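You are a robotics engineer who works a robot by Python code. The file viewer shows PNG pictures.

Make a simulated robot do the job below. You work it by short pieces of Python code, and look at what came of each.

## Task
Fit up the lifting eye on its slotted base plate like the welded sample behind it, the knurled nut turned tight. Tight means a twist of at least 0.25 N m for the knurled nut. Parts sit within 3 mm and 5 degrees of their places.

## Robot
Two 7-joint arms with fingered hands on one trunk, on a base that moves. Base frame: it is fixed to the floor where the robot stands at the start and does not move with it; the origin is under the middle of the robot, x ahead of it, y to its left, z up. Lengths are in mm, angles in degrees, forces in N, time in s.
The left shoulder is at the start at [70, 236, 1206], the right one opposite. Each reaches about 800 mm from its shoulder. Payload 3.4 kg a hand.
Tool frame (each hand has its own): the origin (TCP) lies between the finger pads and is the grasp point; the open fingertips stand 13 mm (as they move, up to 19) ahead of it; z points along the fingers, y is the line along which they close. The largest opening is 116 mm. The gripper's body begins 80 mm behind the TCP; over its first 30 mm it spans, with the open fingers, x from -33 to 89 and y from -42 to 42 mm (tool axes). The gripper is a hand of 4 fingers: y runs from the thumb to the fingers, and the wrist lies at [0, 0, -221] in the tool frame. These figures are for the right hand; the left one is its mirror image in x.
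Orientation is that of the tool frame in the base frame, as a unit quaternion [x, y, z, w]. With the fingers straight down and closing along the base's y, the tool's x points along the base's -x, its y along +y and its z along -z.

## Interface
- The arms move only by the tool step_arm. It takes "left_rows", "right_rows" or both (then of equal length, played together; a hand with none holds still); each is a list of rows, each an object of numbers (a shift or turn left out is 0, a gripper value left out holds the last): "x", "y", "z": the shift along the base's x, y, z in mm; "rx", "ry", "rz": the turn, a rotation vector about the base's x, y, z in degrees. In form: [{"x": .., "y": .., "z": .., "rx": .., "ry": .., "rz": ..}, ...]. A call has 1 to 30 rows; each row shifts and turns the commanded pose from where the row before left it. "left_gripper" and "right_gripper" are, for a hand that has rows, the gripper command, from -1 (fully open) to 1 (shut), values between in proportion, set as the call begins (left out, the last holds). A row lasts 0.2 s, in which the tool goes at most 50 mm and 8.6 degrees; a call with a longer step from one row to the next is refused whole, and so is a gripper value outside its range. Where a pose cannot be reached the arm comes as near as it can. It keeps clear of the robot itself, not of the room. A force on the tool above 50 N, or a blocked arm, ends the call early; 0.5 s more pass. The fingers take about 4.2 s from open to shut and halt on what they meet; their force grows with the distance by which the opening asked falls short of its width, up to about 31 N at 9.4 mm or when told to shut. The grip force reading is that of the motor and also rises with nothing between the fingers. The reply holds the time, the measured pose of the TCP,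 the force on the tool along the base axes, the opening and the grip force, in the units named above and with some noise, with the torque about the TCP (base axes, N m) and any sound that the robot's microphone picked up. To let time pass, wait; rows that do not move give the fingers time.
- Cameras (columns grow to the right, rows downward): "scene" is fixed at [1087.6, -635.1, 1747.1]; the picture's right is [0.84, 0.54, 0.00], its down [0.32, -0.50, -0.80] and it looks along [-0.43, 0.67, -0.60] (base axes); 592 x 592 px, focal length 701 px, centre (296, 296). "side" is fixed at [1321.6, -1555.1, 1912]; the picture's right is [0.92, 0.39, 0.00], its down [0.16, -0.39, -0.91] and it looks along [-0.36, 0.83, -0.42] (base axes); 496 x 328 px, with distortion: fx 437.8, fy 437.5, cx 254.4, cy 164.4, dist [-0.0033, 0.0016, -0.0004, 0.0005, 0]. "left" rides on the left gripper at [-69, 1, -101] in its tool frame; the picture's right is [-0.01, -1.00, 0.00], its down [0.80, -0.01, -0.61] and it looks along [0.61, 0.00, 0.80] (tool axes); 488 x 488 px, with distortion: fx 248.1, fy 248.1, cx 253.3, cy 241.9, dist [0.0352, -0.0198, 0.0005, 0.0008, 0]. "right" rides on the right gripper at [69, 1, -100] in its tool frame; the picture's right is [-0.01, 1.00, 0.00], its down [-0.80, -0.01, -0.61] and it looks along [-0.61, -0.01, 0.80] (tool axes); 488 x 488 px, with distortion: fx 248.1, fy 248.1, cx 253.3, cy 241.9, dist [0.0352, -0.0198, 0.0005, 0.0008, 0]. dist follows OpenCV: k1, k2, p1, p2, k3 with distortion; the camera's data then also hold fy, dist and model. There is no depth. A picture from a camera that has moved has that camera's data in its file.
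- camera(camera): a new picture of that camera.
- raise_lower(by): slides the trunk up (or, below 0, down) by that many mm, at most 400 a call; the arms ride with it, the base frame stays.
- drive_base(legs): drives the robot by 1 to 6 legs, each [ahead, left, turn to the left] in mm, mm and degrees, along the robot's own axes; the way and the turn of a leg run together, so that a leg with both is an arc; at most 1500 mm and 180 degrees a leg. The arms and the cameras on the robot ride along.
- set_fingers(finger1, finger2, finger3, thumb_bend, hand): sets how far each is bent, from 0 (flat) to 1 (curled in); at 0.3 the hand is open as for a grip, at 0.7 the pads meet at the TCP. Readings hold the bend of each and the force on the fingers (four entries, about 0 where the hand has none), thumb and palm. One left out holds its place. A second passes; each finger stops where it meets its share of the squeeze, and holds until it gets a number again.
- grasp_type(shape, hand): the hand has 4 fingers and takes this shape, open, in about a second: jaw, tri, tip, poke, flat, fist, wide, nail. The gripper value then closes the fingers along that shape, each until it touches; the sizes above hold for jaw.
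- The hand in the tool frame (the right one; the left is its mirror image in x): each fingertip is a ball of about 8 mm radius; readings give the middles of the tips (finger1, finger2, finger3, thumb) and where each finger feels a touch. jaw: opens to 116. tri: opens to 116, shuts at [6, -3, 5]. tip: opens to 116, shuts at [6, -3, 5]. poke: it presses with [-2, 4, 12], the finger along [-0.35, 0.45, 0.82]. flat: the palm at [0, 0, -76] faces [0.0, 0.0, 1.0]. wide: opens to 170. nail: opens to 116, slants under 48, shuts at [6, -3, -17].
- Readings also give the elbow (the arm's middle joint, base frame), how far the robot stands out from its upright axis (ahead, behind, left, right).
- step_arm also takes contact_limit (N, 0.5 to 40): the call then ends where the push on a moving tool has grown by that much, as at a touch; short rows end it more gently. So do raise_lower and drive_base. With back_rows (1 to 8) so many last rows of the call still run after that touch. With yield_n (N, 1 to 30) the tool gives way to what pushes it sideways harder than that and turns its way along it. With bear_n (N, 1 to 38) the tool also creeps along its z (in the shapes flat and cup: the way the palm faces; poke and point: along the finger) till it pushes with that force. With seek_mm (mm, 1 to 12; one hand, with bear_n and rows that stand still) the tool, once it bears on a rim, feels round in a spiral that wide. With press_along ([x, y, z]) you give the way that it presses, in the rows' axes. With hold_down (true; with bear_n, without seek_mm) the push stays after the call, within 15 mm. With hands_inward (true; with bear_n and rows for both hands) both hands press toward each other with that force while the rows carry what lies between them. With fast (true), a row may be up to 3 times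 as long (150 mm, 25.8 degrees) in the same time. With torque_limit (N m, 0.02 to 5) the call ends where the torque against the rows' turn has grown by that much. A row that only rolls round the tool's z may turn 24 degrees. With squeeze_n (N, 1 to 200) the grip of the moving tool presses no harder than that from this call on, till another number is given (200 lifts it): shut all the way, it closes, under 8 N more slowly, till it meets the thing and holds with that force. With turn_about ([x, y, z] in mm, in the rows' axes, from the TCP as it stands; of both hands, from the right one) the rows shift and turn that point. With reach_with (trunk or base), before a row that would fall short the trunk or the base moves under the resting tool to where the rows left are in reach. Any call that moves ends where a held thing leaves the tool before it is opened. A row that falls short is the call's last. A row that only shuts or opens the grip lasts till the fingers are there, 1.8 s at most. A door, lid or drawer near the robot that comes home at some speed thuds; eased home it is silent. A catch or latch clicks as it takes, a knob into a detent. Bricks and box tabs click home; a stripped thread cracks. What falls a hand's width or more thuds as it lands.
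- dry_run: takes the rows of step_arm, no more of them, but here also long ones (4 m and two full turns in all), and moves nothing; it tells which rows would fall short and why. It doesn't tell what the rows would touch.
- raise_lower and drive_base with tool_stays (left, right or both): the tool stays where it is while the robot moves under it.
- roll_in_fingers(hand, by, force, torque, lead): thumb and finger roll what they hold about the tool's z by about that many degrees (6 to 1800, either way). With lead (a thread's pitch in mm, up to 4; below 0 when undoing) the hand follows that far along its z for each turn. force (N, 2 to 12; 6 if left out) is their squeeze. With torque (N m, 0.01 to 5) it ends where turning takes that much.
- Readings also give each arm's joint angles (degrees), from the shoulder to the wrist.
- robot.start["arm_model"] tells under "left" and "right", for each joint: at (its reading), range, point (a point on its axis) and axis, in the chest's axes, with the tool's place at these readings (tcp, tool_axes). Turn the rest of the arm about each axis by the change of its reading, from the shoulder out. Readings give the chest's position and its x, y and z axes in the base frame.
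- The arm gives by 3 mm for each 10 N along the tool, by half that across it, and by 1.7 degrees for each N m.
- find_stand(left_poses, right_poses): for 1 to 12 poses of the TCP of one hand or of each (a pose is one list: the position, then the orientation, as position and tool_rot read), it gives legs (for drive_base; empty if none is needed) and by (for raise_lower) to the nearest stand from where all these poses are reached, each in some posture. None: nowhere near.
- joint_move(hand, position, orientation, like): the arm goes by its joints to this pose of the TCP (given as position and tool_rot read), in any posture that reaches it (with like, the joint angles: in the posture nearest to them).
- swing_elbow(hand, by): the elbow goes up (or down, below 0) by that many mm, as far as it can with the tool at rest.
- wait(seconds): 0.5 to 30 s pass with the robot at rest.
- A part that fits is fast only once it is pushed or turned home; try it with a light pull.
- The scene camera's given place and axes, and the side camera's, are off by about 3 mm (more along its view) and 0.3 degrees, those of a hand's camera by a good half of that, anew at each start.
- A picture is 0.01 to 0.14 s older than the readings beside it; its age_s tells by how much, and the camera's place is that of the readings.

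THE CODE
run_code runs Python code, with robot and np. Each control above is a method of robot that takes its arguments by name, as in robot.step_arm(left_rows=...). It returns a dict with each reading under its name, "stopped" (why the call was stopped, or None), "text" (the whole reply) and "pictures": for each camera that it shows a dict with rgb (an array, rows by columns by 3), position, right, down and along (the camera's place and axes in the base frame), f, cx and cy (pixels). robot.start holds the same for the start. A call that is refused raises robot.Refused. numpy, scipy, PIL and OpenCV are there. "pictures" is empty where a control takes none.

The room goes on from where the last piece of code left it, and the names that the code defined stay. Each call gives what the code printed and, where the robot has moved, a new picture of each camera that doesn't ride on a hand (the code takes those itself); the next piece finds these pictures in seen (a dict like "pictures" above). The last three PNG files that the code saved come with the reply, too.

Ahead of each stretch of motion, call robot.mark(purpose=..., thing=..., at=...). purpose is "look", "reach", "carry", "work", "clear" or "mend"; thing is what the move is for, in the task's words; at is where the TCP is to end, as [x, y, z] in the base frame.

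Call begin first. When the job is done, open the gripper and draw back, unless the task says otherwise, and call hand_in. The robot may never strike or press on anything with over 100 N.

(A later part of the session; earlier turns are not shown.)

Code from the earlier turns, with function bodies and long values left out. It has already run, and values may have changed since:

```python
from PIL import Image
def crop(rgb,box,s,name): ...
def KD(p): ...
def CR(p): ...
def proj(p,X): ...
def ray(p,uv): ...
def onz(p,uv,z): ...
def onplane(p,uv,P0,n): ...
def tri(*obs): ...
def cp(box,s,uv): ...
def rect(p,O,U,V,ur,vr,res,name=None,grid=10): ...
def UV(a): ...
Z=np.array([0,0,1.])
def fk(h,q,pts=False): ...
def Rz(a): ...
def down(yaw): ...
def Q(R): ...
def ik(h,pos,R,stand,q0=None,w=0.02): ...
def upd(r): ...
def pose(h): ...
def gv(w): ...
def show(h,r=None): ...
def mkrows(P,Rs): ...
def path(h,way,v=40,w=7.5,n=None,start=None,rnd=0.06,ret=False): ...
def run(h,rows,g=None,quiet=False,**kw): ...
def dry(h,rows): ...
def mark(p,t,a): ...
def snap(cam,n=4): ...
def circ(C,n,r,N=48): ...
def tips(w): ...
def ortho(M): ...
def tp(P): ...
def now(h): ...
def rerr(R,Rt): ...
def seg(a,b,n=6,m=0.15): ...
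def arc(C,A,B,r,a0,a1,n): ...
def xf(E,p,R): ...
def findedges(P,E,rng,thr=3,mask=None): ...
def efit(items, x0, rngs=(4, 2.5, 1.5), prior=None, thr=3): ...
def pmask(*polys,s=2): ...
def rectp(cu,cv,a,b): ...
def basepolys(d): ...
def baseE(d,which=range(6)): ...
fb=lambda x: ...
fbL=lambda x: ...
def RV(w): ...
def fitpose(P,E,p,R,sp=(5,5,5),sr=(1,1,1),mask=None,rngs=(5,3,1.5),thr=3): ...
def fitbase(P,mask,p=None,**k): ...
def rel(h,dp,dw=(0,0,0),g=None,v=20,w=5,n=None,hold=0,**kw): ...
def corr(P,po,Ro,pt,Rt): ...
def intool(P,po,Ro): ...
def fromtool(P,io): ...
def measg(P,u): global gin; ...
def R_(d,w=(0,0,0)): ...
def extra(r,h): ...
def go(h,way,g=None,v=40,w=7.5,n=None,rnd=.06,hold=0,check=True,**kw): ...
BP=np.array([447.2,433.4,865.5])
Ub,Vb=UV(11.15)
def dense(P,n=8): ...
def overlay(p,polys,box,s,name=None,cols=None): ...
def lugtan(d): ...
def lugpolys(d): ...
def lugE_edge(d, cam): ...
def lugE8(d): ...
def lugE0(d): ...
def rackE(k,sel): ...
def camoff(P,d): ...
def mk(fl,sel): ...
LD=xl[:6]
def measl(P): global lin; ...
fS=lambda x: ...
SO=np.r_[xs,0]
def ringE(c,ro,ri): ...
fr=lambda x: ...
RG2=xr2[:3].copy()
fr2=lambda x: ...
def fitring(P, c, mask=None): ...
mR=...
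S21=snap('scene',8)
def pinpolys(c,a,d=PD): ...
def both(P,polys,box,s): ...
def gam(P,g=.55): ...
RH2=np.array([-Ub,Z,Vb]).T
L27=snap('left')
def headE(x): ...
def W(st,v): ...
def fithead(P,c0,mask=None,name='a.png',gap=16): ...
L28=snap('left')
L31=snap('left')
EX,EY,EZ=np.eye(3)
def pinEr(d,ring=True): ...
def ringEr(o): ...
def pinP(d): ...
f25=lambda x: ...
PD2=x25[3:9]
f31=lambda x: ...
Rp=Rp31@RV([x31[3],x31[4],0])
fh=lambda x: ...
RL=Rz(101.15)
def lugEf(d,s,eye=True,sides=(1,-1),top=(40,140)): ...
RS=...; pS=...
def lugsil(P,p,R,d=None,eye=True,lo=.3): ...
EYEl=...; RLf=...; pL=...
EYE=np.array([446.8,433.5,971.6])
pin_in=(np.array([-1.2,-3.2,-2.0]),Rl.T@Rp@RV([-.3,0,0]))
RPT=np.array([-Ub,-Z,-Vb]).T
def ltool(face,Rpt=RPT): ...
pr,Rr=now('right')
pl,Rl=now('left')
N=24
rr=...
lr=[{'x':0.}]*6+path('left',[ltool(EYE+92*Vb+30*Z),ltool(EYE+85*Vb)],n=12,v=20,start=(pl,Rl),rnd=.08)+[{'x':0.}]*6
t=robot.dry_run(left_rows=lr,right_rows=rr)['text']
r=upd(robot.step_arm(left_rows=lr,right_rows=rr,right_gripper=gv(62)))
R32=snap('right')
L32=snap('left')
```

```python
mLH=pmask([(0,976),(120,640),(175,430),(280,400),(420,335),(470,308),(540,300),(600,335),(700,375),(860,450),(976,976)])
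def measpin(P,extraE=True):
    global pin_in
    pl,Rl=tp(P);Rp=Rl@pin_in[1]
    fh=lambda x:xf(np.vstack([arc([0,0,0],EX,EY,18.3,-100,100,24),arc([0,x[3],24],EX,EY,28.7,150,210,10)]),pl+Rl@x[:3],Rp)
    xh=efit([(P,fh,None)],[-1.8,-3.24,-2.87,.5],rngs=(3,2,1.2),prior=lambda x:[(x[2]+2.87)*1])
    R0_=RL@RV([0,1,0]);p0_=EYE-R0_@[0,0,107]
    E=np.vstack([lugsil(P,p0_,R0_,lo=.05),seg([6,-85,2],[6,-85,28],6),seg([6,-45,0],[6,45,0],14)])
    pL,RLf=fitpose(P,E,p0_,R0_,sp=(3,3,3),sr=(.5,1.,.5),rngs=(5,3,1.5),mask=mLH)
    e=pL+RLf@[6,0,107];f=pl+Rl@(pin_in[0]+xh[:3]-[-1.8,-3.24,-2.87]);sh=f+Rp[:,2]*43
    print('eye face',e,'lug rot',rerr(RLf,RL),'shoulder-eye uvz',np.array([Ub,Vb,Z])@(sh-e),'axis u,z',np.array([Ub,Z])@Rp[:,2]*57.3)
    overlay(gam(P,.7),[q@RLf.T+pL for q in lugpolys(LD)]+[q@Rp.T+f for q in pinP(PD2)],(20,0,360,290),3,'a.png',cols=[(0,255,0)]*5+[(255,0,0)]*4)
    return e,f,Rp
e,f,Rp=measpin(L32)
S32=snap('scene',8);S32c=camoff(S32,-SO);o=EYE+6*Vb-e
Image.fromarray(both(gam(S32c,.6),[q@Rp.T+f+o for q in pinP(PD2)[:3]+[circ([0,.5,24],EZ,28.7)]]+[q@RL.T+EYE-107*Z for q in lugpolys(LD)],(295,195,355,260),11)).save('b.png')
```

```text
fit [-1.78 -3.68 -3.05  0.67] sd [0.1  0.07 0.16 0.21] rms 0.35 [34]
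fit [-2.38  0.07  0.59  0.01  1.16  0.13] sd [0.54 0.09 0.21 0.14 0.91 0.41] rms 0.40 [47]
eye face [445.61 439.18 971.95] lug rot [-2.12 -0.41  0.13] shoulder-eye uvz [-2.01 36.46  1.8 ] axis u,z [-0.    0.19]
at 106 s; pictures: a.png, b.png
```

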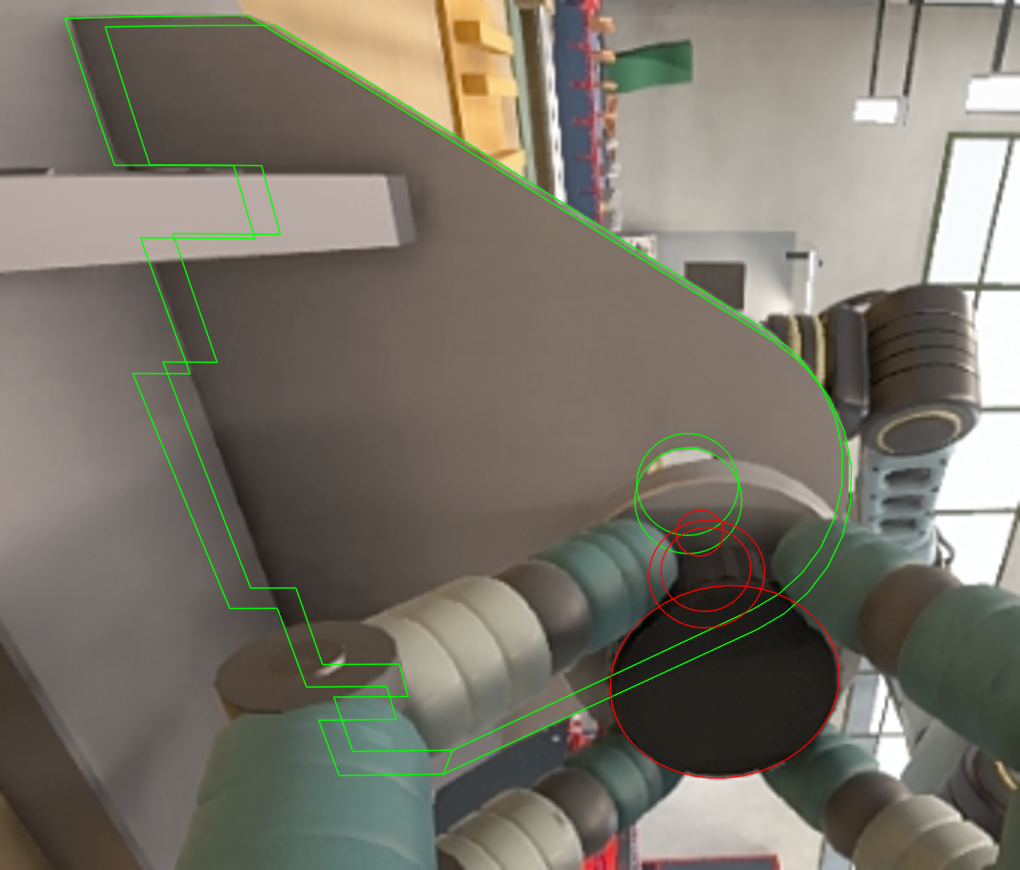

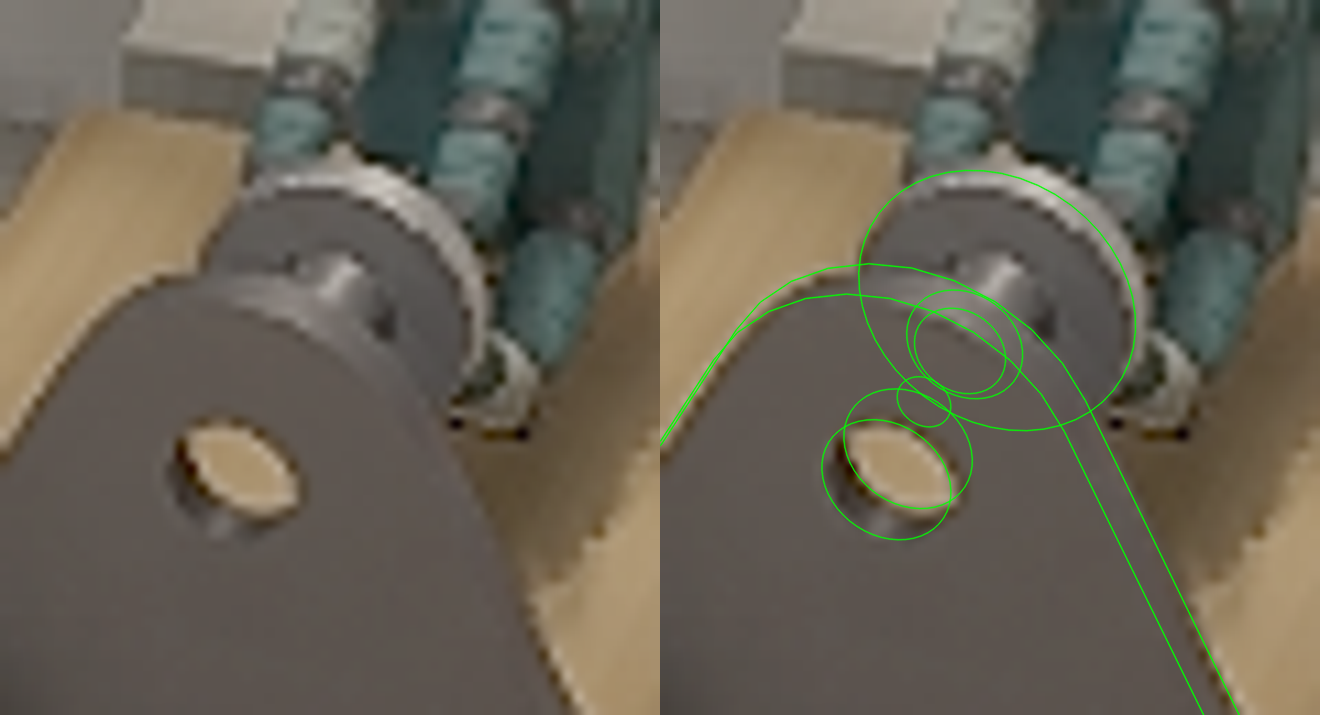

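```python
r=run('left',[R_(1.5*Ub-.6*Z-5*Vb),R_(1*Ub-.5*Z-5*Vb)]+[R_(-5*Vb)]*4,contact_limit=4)
L33=snap('left');e,f,Rp=measpin(L33)
S33=snap('scene',8);S33c=camoff(S33,-SO-np.array([1,.4,-1]));o=EYE+6*Vb-e
Image.fromarray(both(gam(S33c,.6),[q@Rp.T+f+o for q in pinP(PD2)[:3]+[circ([0,.5,24],EZ,28.7)]]+[q@RL.T+EYE-107*Z for q in lugpolys(LD)],(298,208,346,256),14)).save('b.png')
```

```text
t 107.5 stop None | left [439.8, 485.6, 968.1] [0.072, -0.679, 0.727, -0.075] F [0.4, -0.5, -0.5] T [0.09, 0.01, -0.05] w 23.7 ff [17.4, 15.3, 13.1, 0.1, 14.4, 0.1] q [23.1, 34.1, -47.9, 94.9, -43.3, 54.2, -96.7]
fit [-1.82 -3.81 -3.1   0.8 ] sd [0.1  0.07 0.16 0.21] rms 0.34 [32]
fit [-0.22  0.82  0.41  0.23  1.41 -0.25] sd [0.6  0.08 0.3  0.19 1.12 0.55] rms 0.39 [36]
eye face [444.82 441.69 971.68] lug rot [-2.41 -0.24 -0.25] shoulder-eye uvz [ 3.81  4.38 -0.71] axis u,z [-0.01  0.11]
at 108 s; pictures: scene, side, a.png, b.png
```

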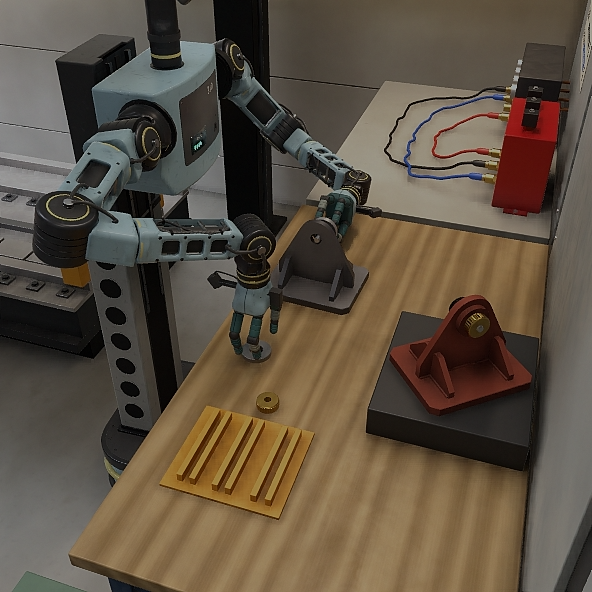

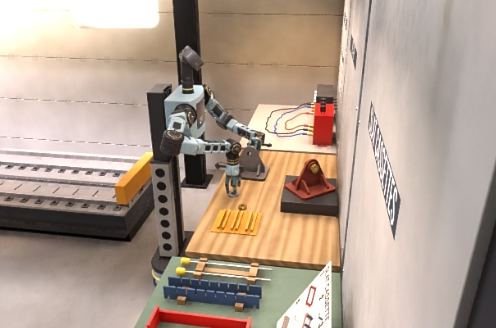

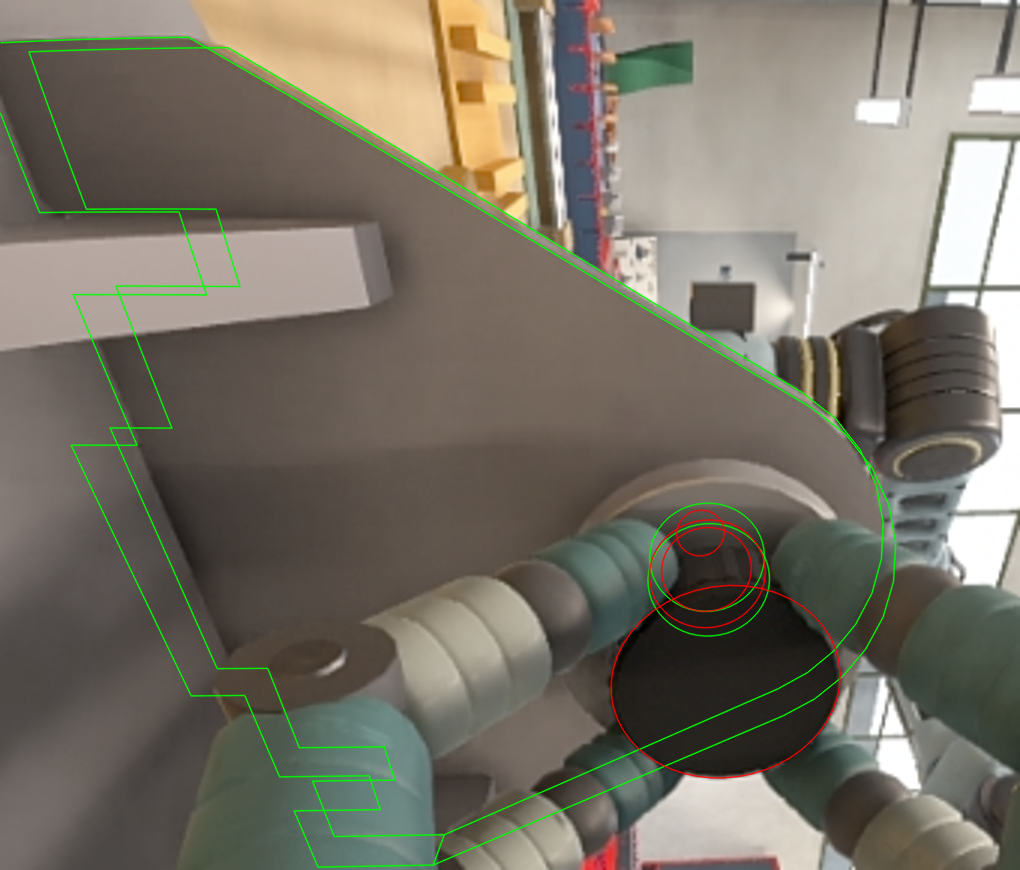

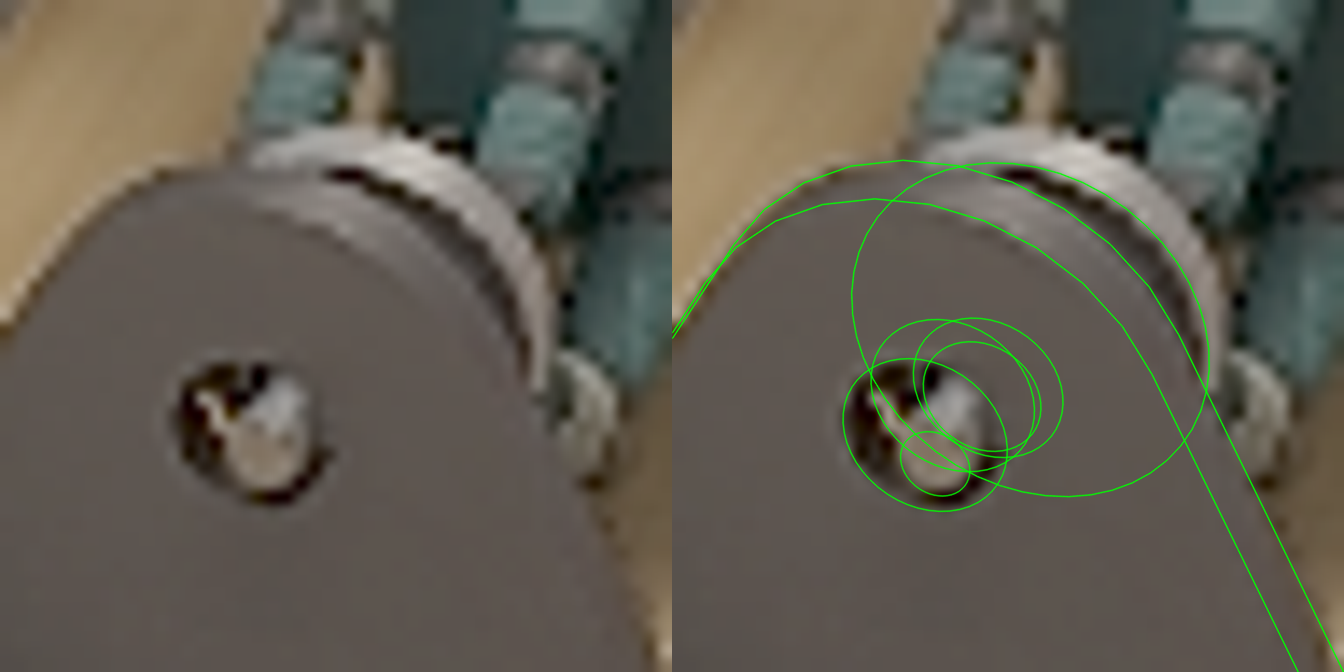

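```python
r=run('left',[R_(-1.4*Ub+.3*Z-.5*Vb)]*2)
def chk():
    global L33,S33c
    L33=snap('left');e,f,Rp=measpin(L33)
    S33=snap('scene',8);S33c=camoff(S33,-SO-np.array([1,.4,-1]));o=EYE+6*Vb-e
    Image.fromarray(both(gam(S33c,.6),[q@Rp.T+f+o for q in pinP(PD2)[:3]+[circ([0,.5,24],EZ,28.7)]]+[q@RL.T+EYE-107*Z for q in lugpolys(LD)],(298,208,346,256),14)).save('b.png')
    return e,f,Rp
e,f,Rp=chk()
```

```text
t 108.3 stop None | left [436.3, 482.7, 969.3] [0.073, -0.679, 0.726, -0.075] F [0.0, 0.2, -0.5] T [0.07, 0.06, -0.03] w 23.7 ff [17.4, 15.4, 13.1, 0.0, 14.4, 0.0] q [22.9, 34.4, -48.0, 95.9, -43.5, 53.6, -96.3]
fit [-1.81 -3.76 -3.09  0.74] sd [0.08 0.07 0.15 0.18] rms 0.30 [32]
fit [ 2.6   2.92  3.35  0.23  3.46 -0.06] sd [0.73 0.1  0.35 0.26 1.35 0.54] rms 0.40 [32]
eye face [441.45 447.83 974.12] lug rot [-4.42 -0.64 -0.06] shoulder-eye uvz [ 1.67 -3.03 -0.31] axis u,z [-0.1  0.2]
at 108 s; pictures: scene, side, a.png, b.png
```

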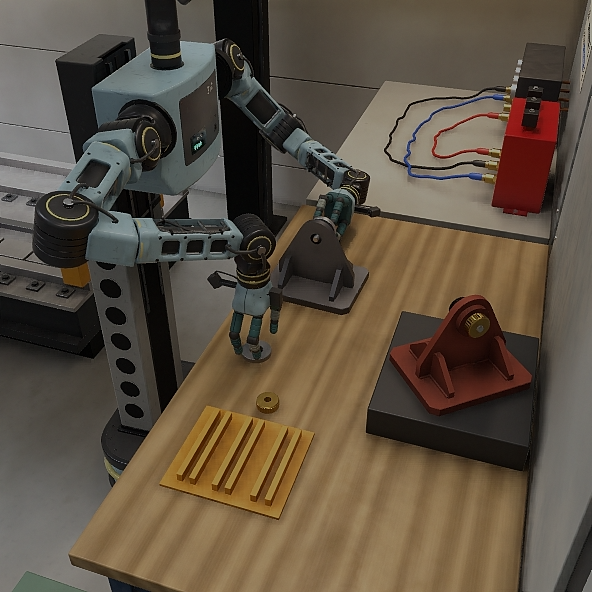

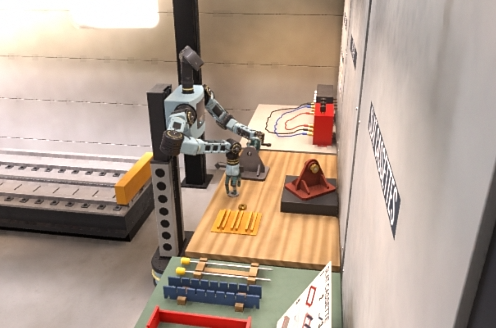

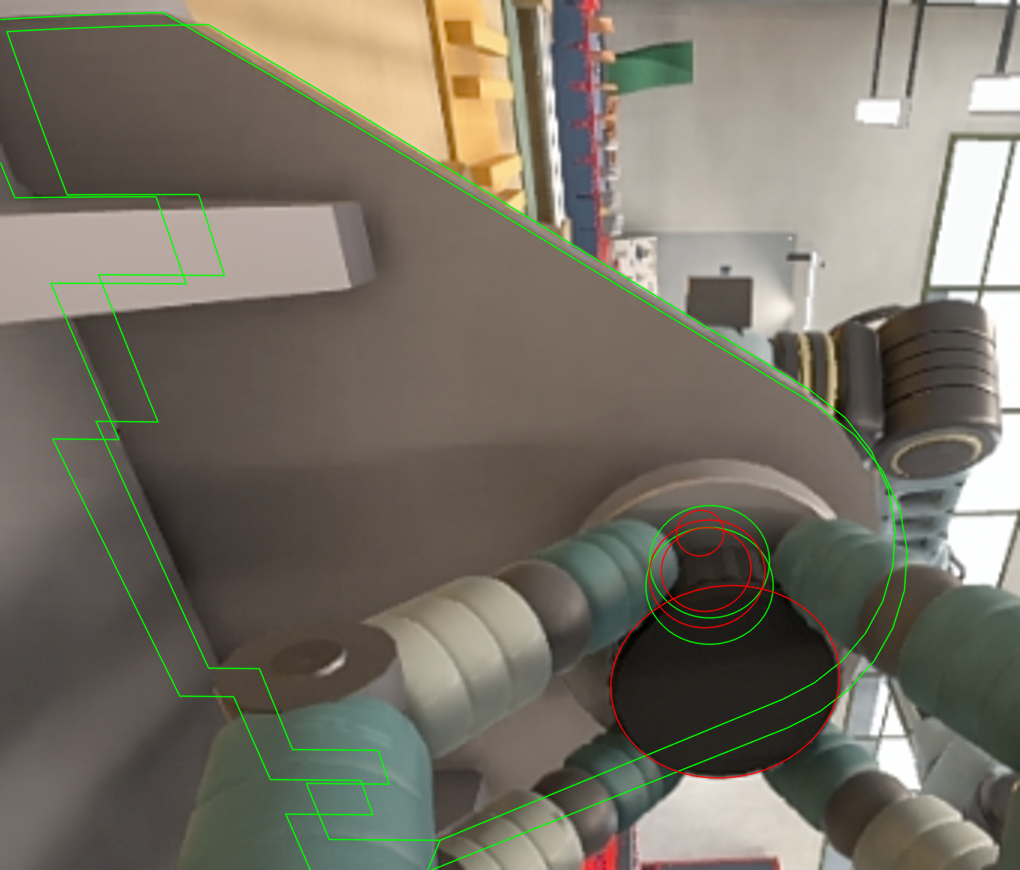

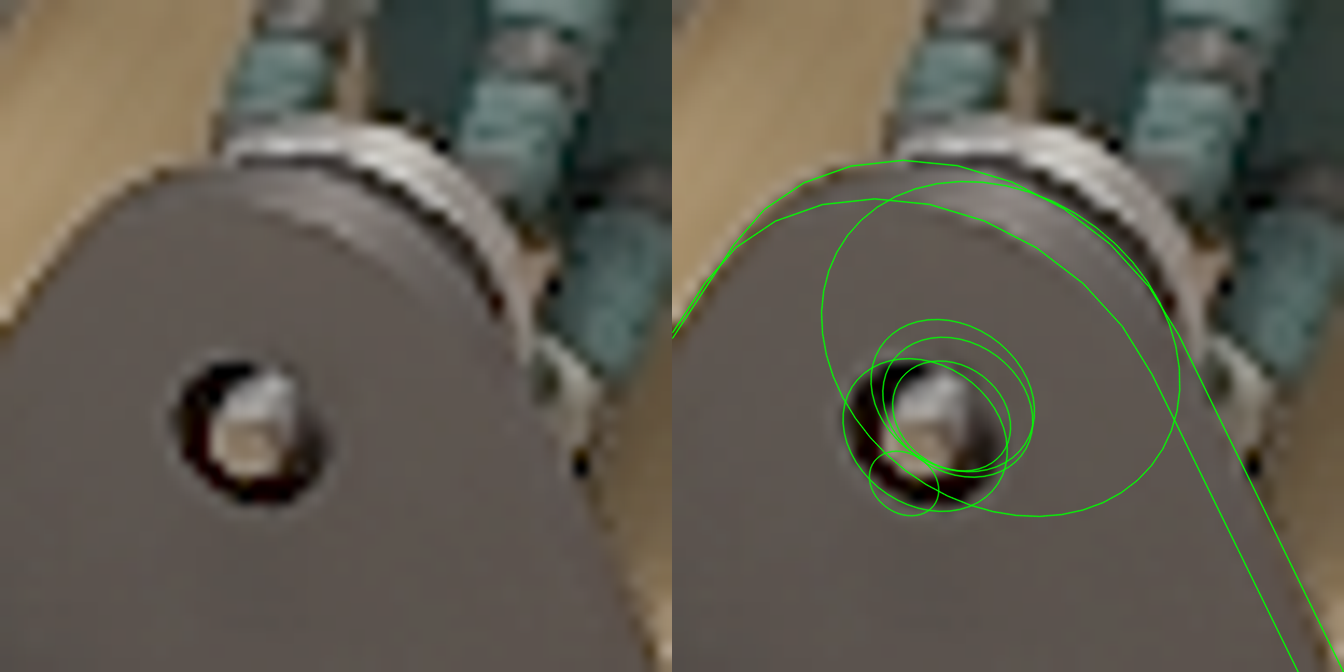

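```python
r=run('left',[R_(-.5*Ub-.3*Z-2*Vb)]+[R_(-2*Vb)]*3+[R_(-3*Vb)]*4+[R_(-1.5*Vb)]*5,contact_limit=6);extra(r,'left')
L34=snap('left');crop(gam(L34,.7)['rgb'],(20,0,360,290),3,'a.png')
S34=snap('scene',8);crop(gam(S34,.6)['rgb'],(298,208,346,256),14,'b.png')
```

```text
t 111.7 stop stopped in row 13 (left hand): the force on the tool changed by as much as was asked; the commanded pose now lies on the row's line, as far along as the tool got | left [439.8, 458.9, 967.5] [0.074, -0.68, 0.725, -0.076] F [2.2, 2.1, 0.0] T [0.06, 0.03, 0.06] w 24.1 ff [27.9, 21.0, 19.4, 0.1, 23.3, 0.0] q [24.4, 32.2, -51.4, 95.9, -44.1, 50.0, -96.4]
    stopped in row 13 (left hand): the force on the tool changed by as much as was asked; the commanded pose now lies on the row's line, as far along as the tool got
at 112 s; pictures: scene, side, a.png, b.png
```

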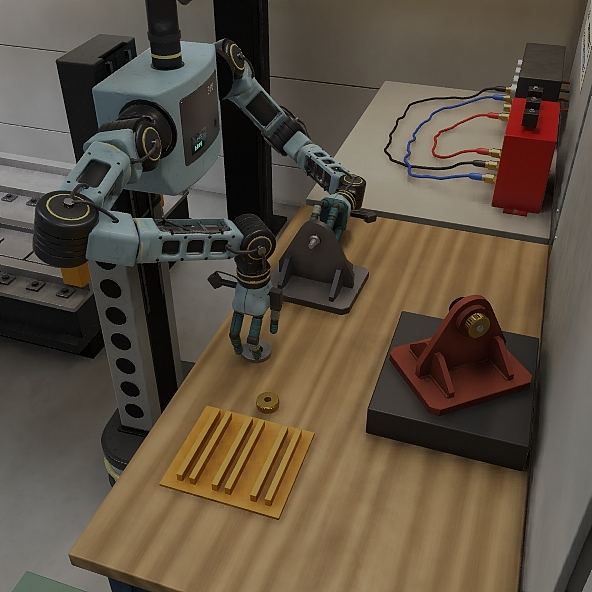

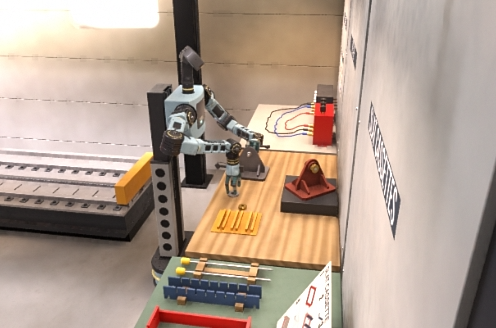

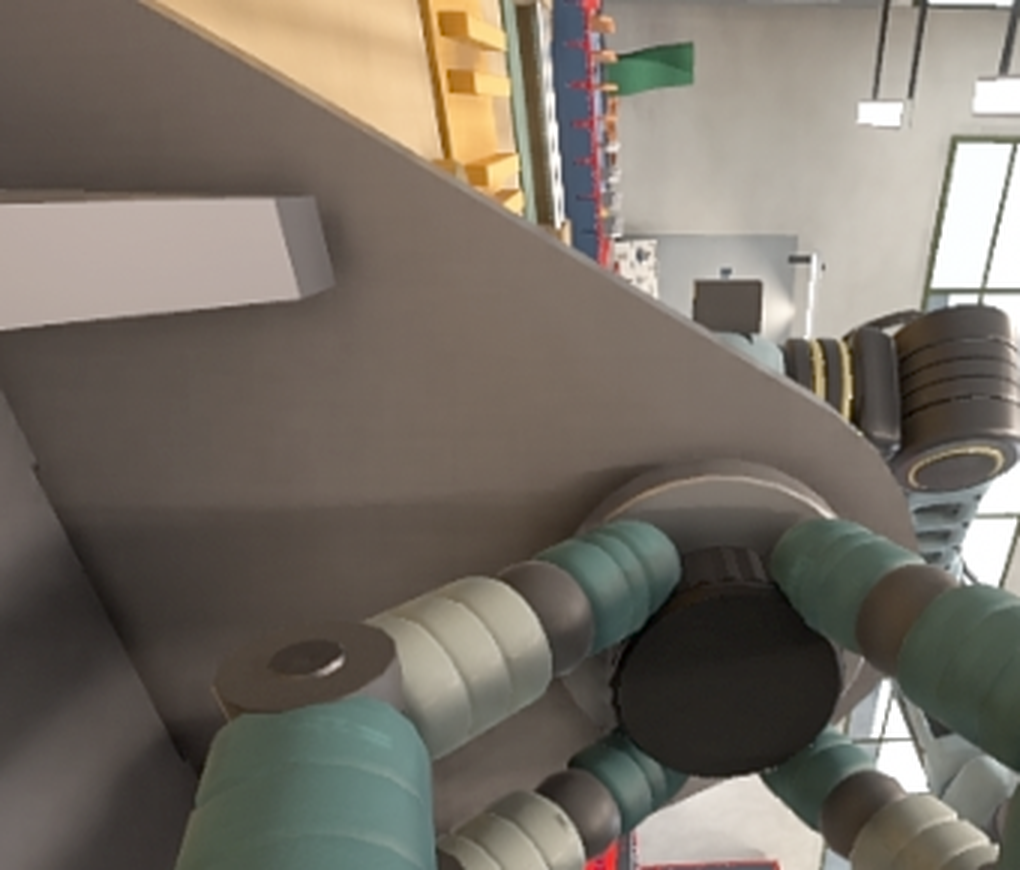

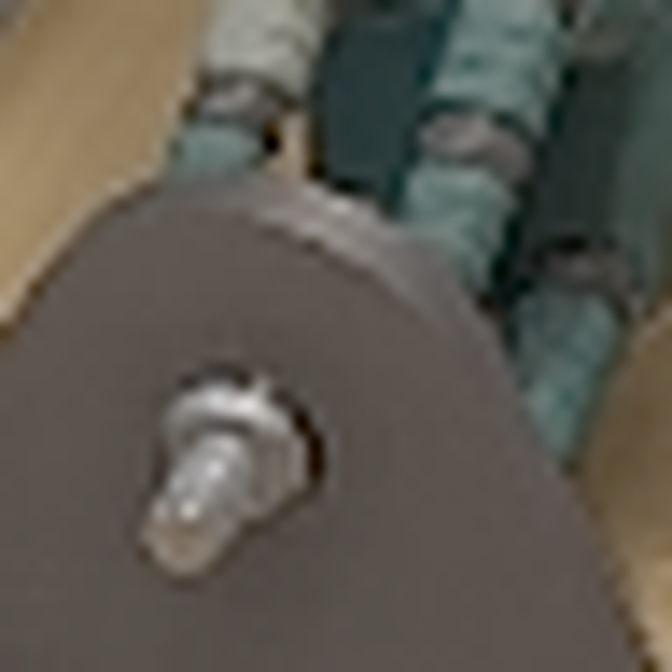

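```python
R35=snap('right');x=fitring(R35,RG2);p,R=tp(R35);d=R.T@(x-p)-[.3,.6,0];print(d,rerr(R,down(11.15)))
assert np.linalg.norm(d[:2])<6 and 24<d[2]<36
mark('reach','second cheek ring',RG2+4*Z)
lat=R@[d[0],d[1],0];lat[2]=0;w_=-rerr(R,down(11.15))*[1,1,0]
n=(d[2]-9)/4
r=run('right',[R_(lat/2-n*Z,w_/2)]*2+[R_(-n*Z)]*2+[R_(-2*Z)]*4,contact_limit=3.5);print(r.get('right_touch'))
R36=snap('right');x=fitring(R36,x);d=tp(R36)[1].T@(x-tp(R36)[0])
assert np.linalg.norm(d[:2])<4.5 and d[2]<7.5
r=run('right',[{'x':0.}]*5,g=1,squeeze_n=14,bear_n=3);extra(r,'right');print(r.get('right_touch'),r['right_fingertips']);show('left')
R37=snap('right');p,R=tp(R37);x=fitring(R37,p+R@[0,.5,3.5],mR)
```

```text
fit [469.67 176.28 859.69] sd [0.19 0.1  0.36] rms 0.55 [54]
in tool [ 2.93  1.41 30.98]
[ 2.63  0.81 30.98] [-0.08 -0.26 -0.04]
t 114.3 stop stopped in row 8 (right hand): the force on the tool changed by as much as was asked; the commanded pose now lies on the row's line, as far along as the tool got | right [469.2, 177.4, 863.0] [-0.097, 0.995, 0.0, 0.0] F [0.4, -0.1, -0.7] T [-0.05, -0.02, -0.03] w 61.5 ff [0.1, 0.0, 0.0, 0.1, 0.0, 0.0] q [11.5, 86.5, -34.1, 127.2, 72.9, -74.3, -42.9]
None
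fit [469.31 177.34 858.84] sd [0.21 0.1  0.26] rms 0.52 [48]
in tool [0.4  1.03 3.09]
t 117.3 stop None | right [469.2, 177.2, 863.1] [-0.097, 0.995, 0.0, 0.0] F [0.6, -0.9, 3.4] T [0.07, -0.03, 0.01] w 40.8 ff [14.6, 13.2, 14.2, 0.0, 11.3, 0.1] q [11.4, 86.6, -34.1, 127.2, 73.0, -74.1, -43.0]
   mean F [1.58, 0.07, 3.18]
[[17.0, 25.6, 4.9], [-15.9, 25.0, 4.1], [-17.5, -22.3, 5.5], [16.0, -23.4, 4.5]] [[18.6, 27.9, 3.9], [-19.2, 28.0, 4.1], [-19.0, -26.1, 3.9], [18.5, -26.6, 4.1]]
t 117.3 stop None | left [439.8, 459.3, 967.2] [0.074, -0.681, 0.725, -0.075] F [0.3, 1.6, -0.3] T [0.05, 0.03, 0.01] w 24.1 ff [19.0, 17.3, 14.3, 0.0, 17.1, 0.0] q [24.6, 32.3, -51.4, 95.8, -44.2, 50.0, -96.2]
fit [469.01 176.65 858.97] sd [0.19 0.12 0.29] rms 0.53 [35]
in tool [0.82 0.66 3.06]
at 117 s; pictures: scene, side, a.png
```

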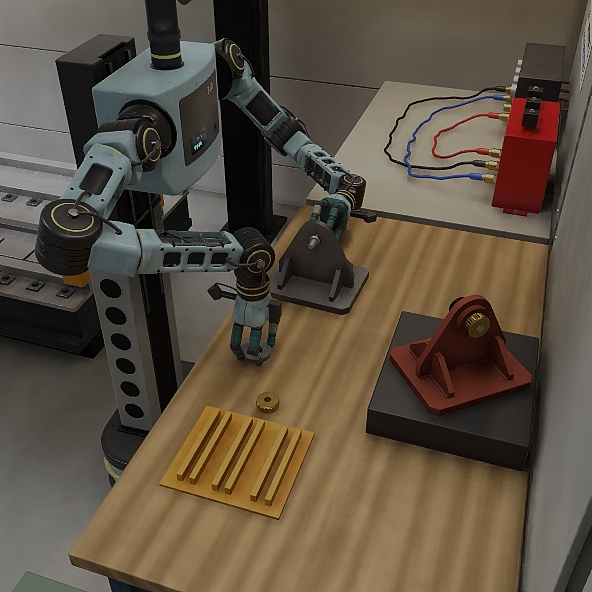

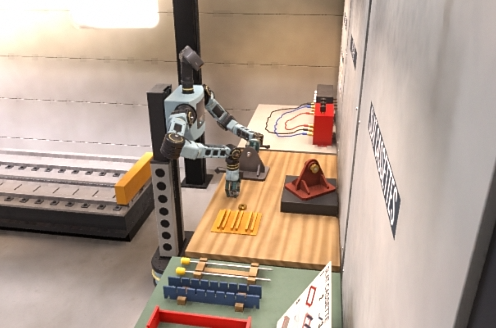

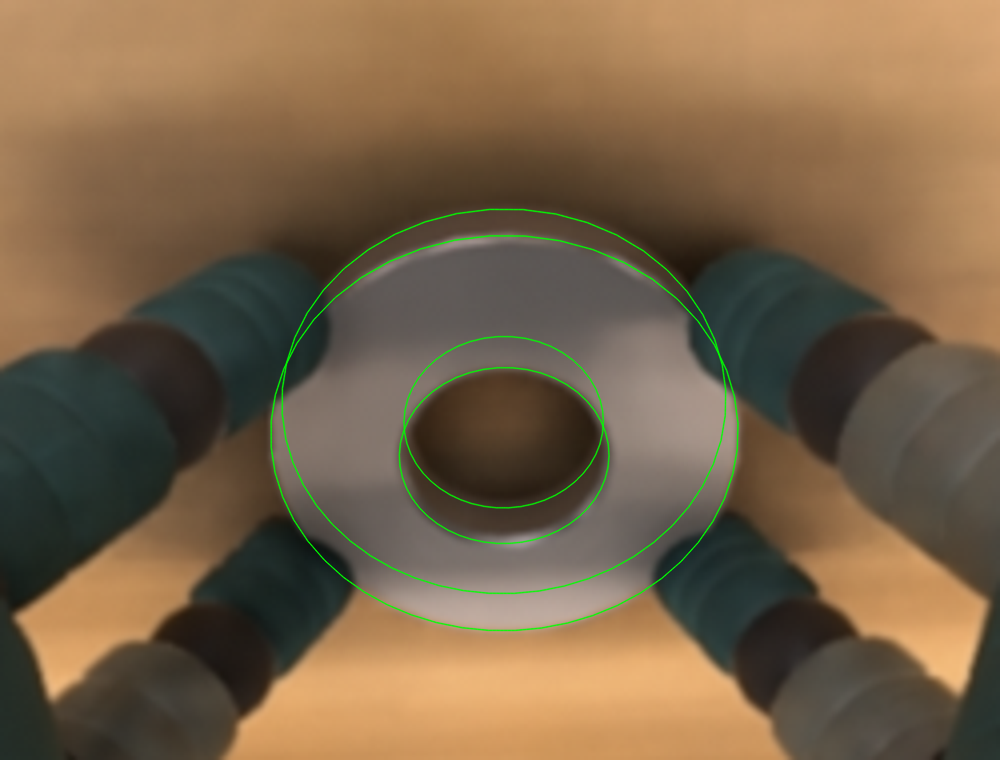

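```python
rin=np.array([.6,.7,3.2])
EYE2=EYE-2.5*Vb
def rtool(face,R=RH2,o=None): return face-R@(rin if o is None else o),R
p,R=now('right')
pre=rtool(EYE2-85*Vb)
rows=[R_(6*Z),R_(10*Z)]+path('right',[(p+75*Z+60*Vb+10*Ub,RV(35*Ub)@R),pre],start=(p+16*Z,R),w=7.2,rnd=.1)
d=robot.dry_run(right_rows=rows+[R_(35*Vb)]*2);print(d)
print(robot.dry_run(right_rows=rows+[R_(35*Vb)]*2+[R_(0*Vb,30*Vb)]*8)['text'])
print(robot.dry_run(right_rows=rows+[R_(35*Vb)]*2+[R_(0*Vb,-30*Vb)]*8)['text']);print(len(rows))
```

```text
{'stopped': None, 'text': 'every row is in reach\nright fingertips at the last pose, as now bent (base frame): [[431.0, 413.0, 1000.0], [468.0, 420.0, 999.0], [468.0, 420.0, 944.0], [431.0, 413.0, 944.0]]', 'every row is in reach': '', 'right fingertips at the last pose, as now bent (base frame)': [[431.0, 413.0, 1000.0], [468.0, 420.0, 999.0], [468.0, 420.0, 944.0], [431.0, 413.0, 944.0]], 'pictures': {}}
every row is in reach
right fingertips at the last pose, as now bent (base frame): [[434.0, 414.0, 940.0], [416.0, 410.0, 973.0], [463.0, 419.0, 1001.0], [482.0, 423.0, 968.0]]
right hand would fall short: row 23, 24, 25, 26, 27 (row 23: joint 7 at its end (1 is at the shoulder); short by 2.0 mm and 23.0 degrees; another posture of the arm reaches the last pose; with reach_with the robot looks for a place from which the rows are in reach)
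right fingertips at the last pose, as now bent (base frame): [[483.0, 423.0, 973.0], [464.0, 420.0, 941.0], [417.0, 410.0, 968.0], [436.0, 414.0, 1001.0]]
17
at 117 s; pictures: scene, side
```

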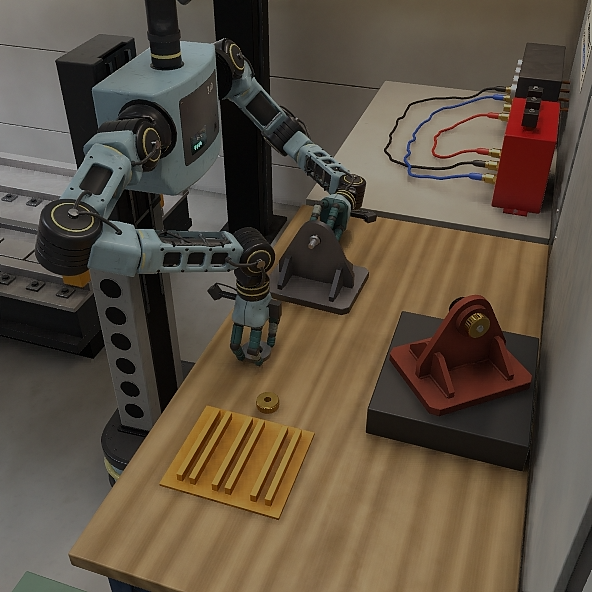

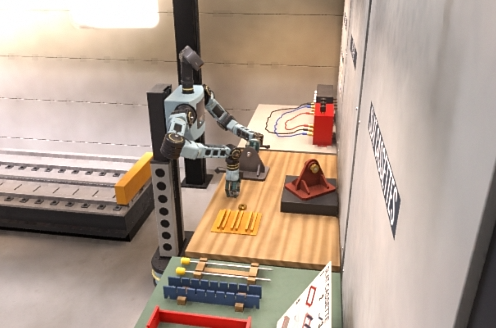

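```python
pre=rtool(EYE2-62*Vb)
rows=[R_(6*Z),R_(10*Z)]+path('right',[(p+80*Z+65*Vb+12*Ub,RV(42*Ub)@R),pre],start=(p+16*Z,R),w=7.2,rnd=.1)
t=dry('right',rows);assert 'short' not in t
mark('carry','second cheek ring',rtool(EYE2-14*Vb)[0])
r=run('right',rows);show('left')
R38=snap('right');crop(gam(R38,.7)['rgb'],(0,0,488,488),2,'b.png')
mRH=pmask([(0,976),(100,480),(180,440),(340,345),(420,345),(470,315),(560,315),(610,340),(680,340),(850,420),(940,470),(976,976)])
pL,RLf=fitpose(R38,np.vstack([lugsil(R38,EYE2-107*Z,RL,lo=.05,eye=False),seg([-6,85,2],[-6,85,28],6),seg([-6,-45,0],[-6,45,0],14)]),EYE2-107*Z,RL,sp=(2,3,3),sr=(.4,.7,.4),rngs=(5,3,1.5),mask=mRH)
p,R=tp(R38);e=pL+RLf@[-6,0,107];print(e,np.array([Ub,Vb,Z])@(p+R@rin-e),rerr(R,RH2))
overlay(gam(R38,.7),[q@RLf.T+pL for q in lugpolys(LD)]+[circ(p+R@rin,R[:,2],rr) for rr in(13,28.7)],(20,0,360,290),3,'a.png');
```

```text
17 rows: every row is in reach
right fingertips at the last pose, as now bent (base frame): [[440.0, 367.0, 1000.0], [478.0, 374.0, 999.0], [478.0, 374.0, 944.0], [440.0, 367.0, 944.0]]
t 122.1 stop None | right [458.7, 367.1, 971.3] [-0.069, 0.702, 0.705, -0.071] F [-0.8, -0.8, -1.9] T [-0.02, 0.01, 0.0] w 40.7 ff [12.5, 11.5, 13.0, 0.0, 11.8, 0.0] q [6.3, 69.4, -36.6, 105.5, 164.5, -57.8, -114.9]
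t 122.1 stop None | left [439.8, 459.3, 967.1] [0.074, -0.681, 0.725, -0.075] F [-0.3, 0.9, -0.7] T [0.09, 0.02, 0.0] w 24.1 ff [19.0, 17.3, 14.4, 0.0, 16.9, 0.0] q [24.6, 32.4, -51.5, 95.9, -44.2, 49.9, -96.0]
fit [ 3.15 -1.38 -0.42 -0.11  0.11  0.03] sd [0.5  0.07 0.26 0.14 0.7  0.41] rms 0.39 [38]
[448.94 428.69 971.19] [ -1.51 -58.75   0.95] [0.14 0.17 0.15]
at 122 s; pictures: scene, side, b.png, a.png
```

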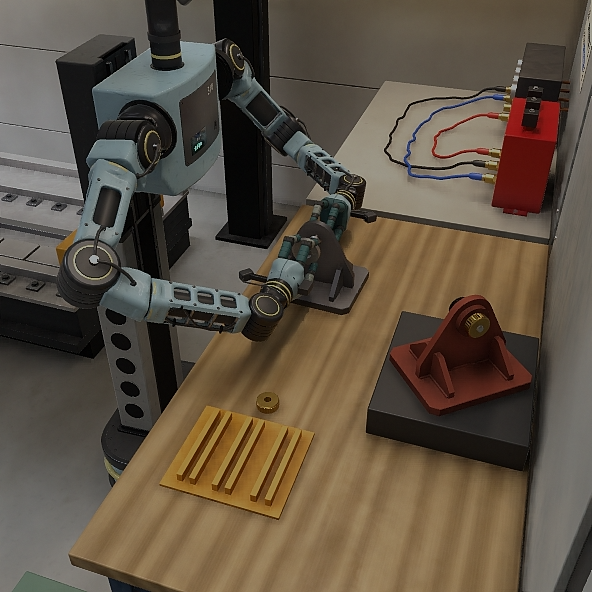

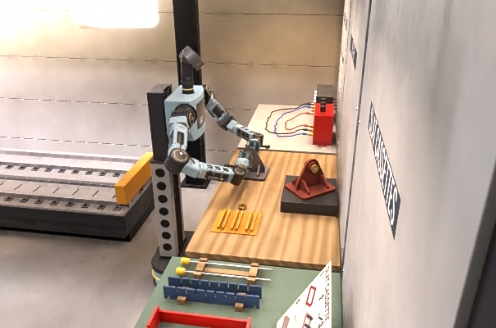

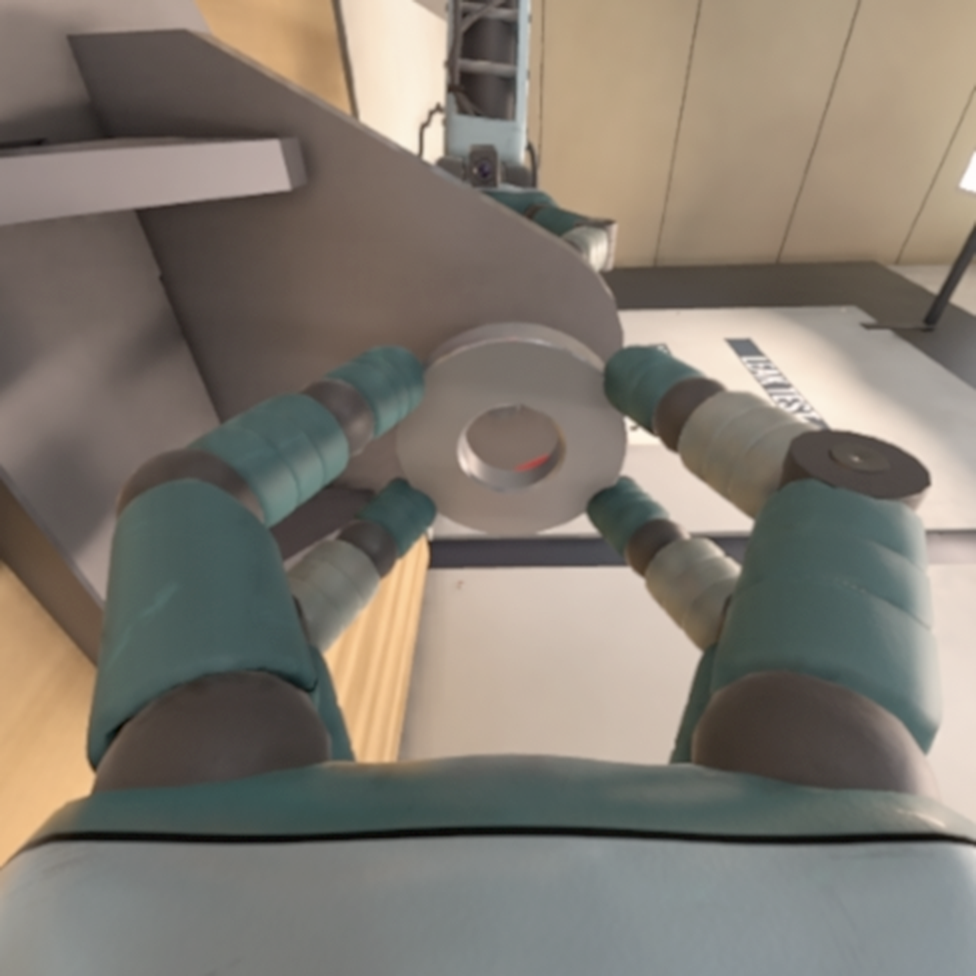

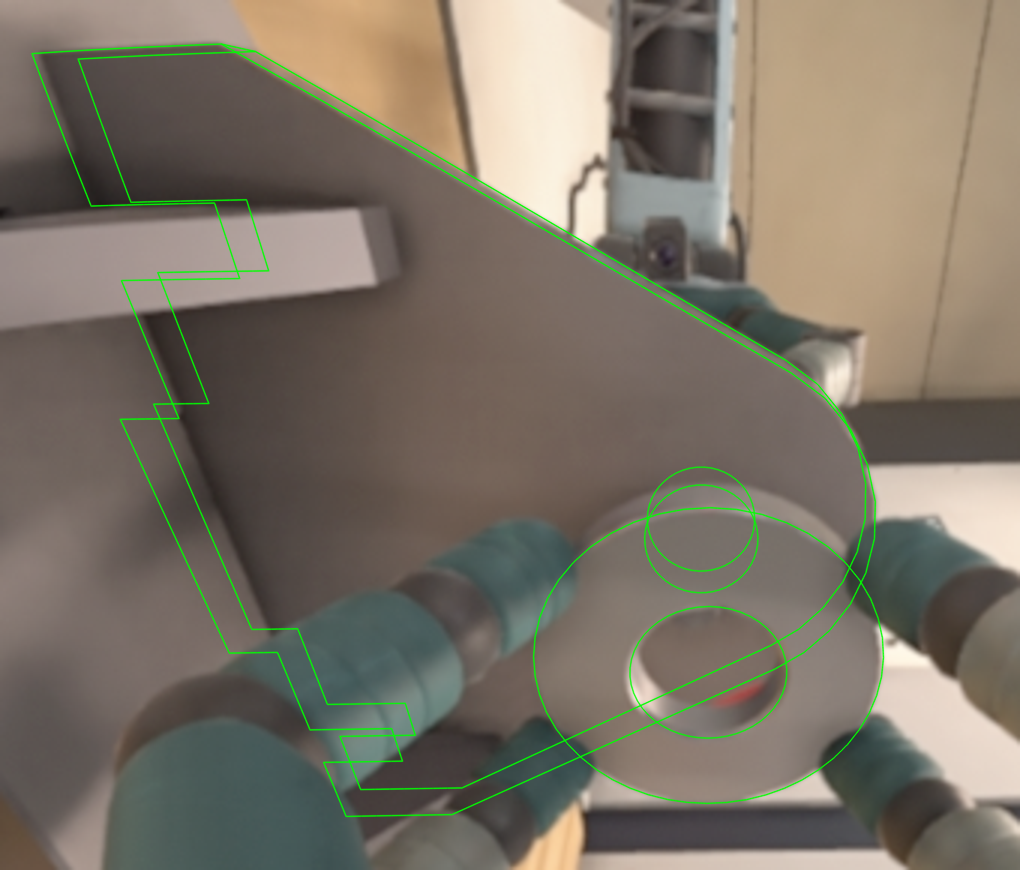

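```python
r=run('right',[R_(1*Ub-.7*Z+5*Vb)]+[R_(5*Vb)]*6,contact_limit=4)
R39=snap('right');p,R=tp(R39);x=fitring(R39,p+R@rin,mR)
Rp=np.array([-Ub,-Z,-Vb]).T;f=e+36*Vb
Image.fromarray(both(gam(R39,.7),[q@Rp.T+f for q in pinP(PD2)[:3]]+[circ(p+R@rin,R[:,2],13)],(205,180,305,270),7)).save('a.png')
print(np.array([Ub,Vb,Z])@(p+R@rin-e))
pL,RLf=fitpose(R39,np.vstack([lugsil(R39,pL,RLf,lo=.05,eye=False)[:20],seg([-6,85,2],[-6,85,28],6),seg([-6,-45,0],[-6,45,0],14)]),pL,RLf,sp=(1,2,2),sr=(.3,.3,.3),rngs=(4,2,1.5),mask=mRH)
e39=pL+RLf@[-6,0,107];print(np.array([Ub,Vb,Z])@(p+R@rin-e39))
overlay(gam(R39,.7),[q@RLf.T+pL for q in lugpolys(LD)]+[q@Rp.T+e39+36*Vb for q in pinP(PD2)[:3]],(20,0,360,290),3,'b.png');
```

```text
t 124.0 stop None | right [453.1, 402.0, 969.5] [-0.068, 0.702, 0.705, -0.07] F [-0.7, 0.2, -2.5] T [0.01, -0.03, 0.0] w 40.7 ff [12.8, 11.6, 13.7, 0.0, 11.6, 0.0] q [1.4, 58.7, -27.5, 106.9, 150.3, -55.8, -104.4]
fit [452.41 403.33 971.1 ] sd [0.24 0.5  0.17] rms 0.67 [35]
in tool [0.39 0.45 3.45]
[ -1.71 -25.8    0.16]
fit [-0.98 -0.4   0.32 -1.37 -0.   -1.19] sd [0.74 0.32 0.58 0.24 0.6  1.06] rms 0.60 [25]
[  0.58 -24.84  -0.12]
at 124 s; pictures: scene, side, a.png, b.png
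```

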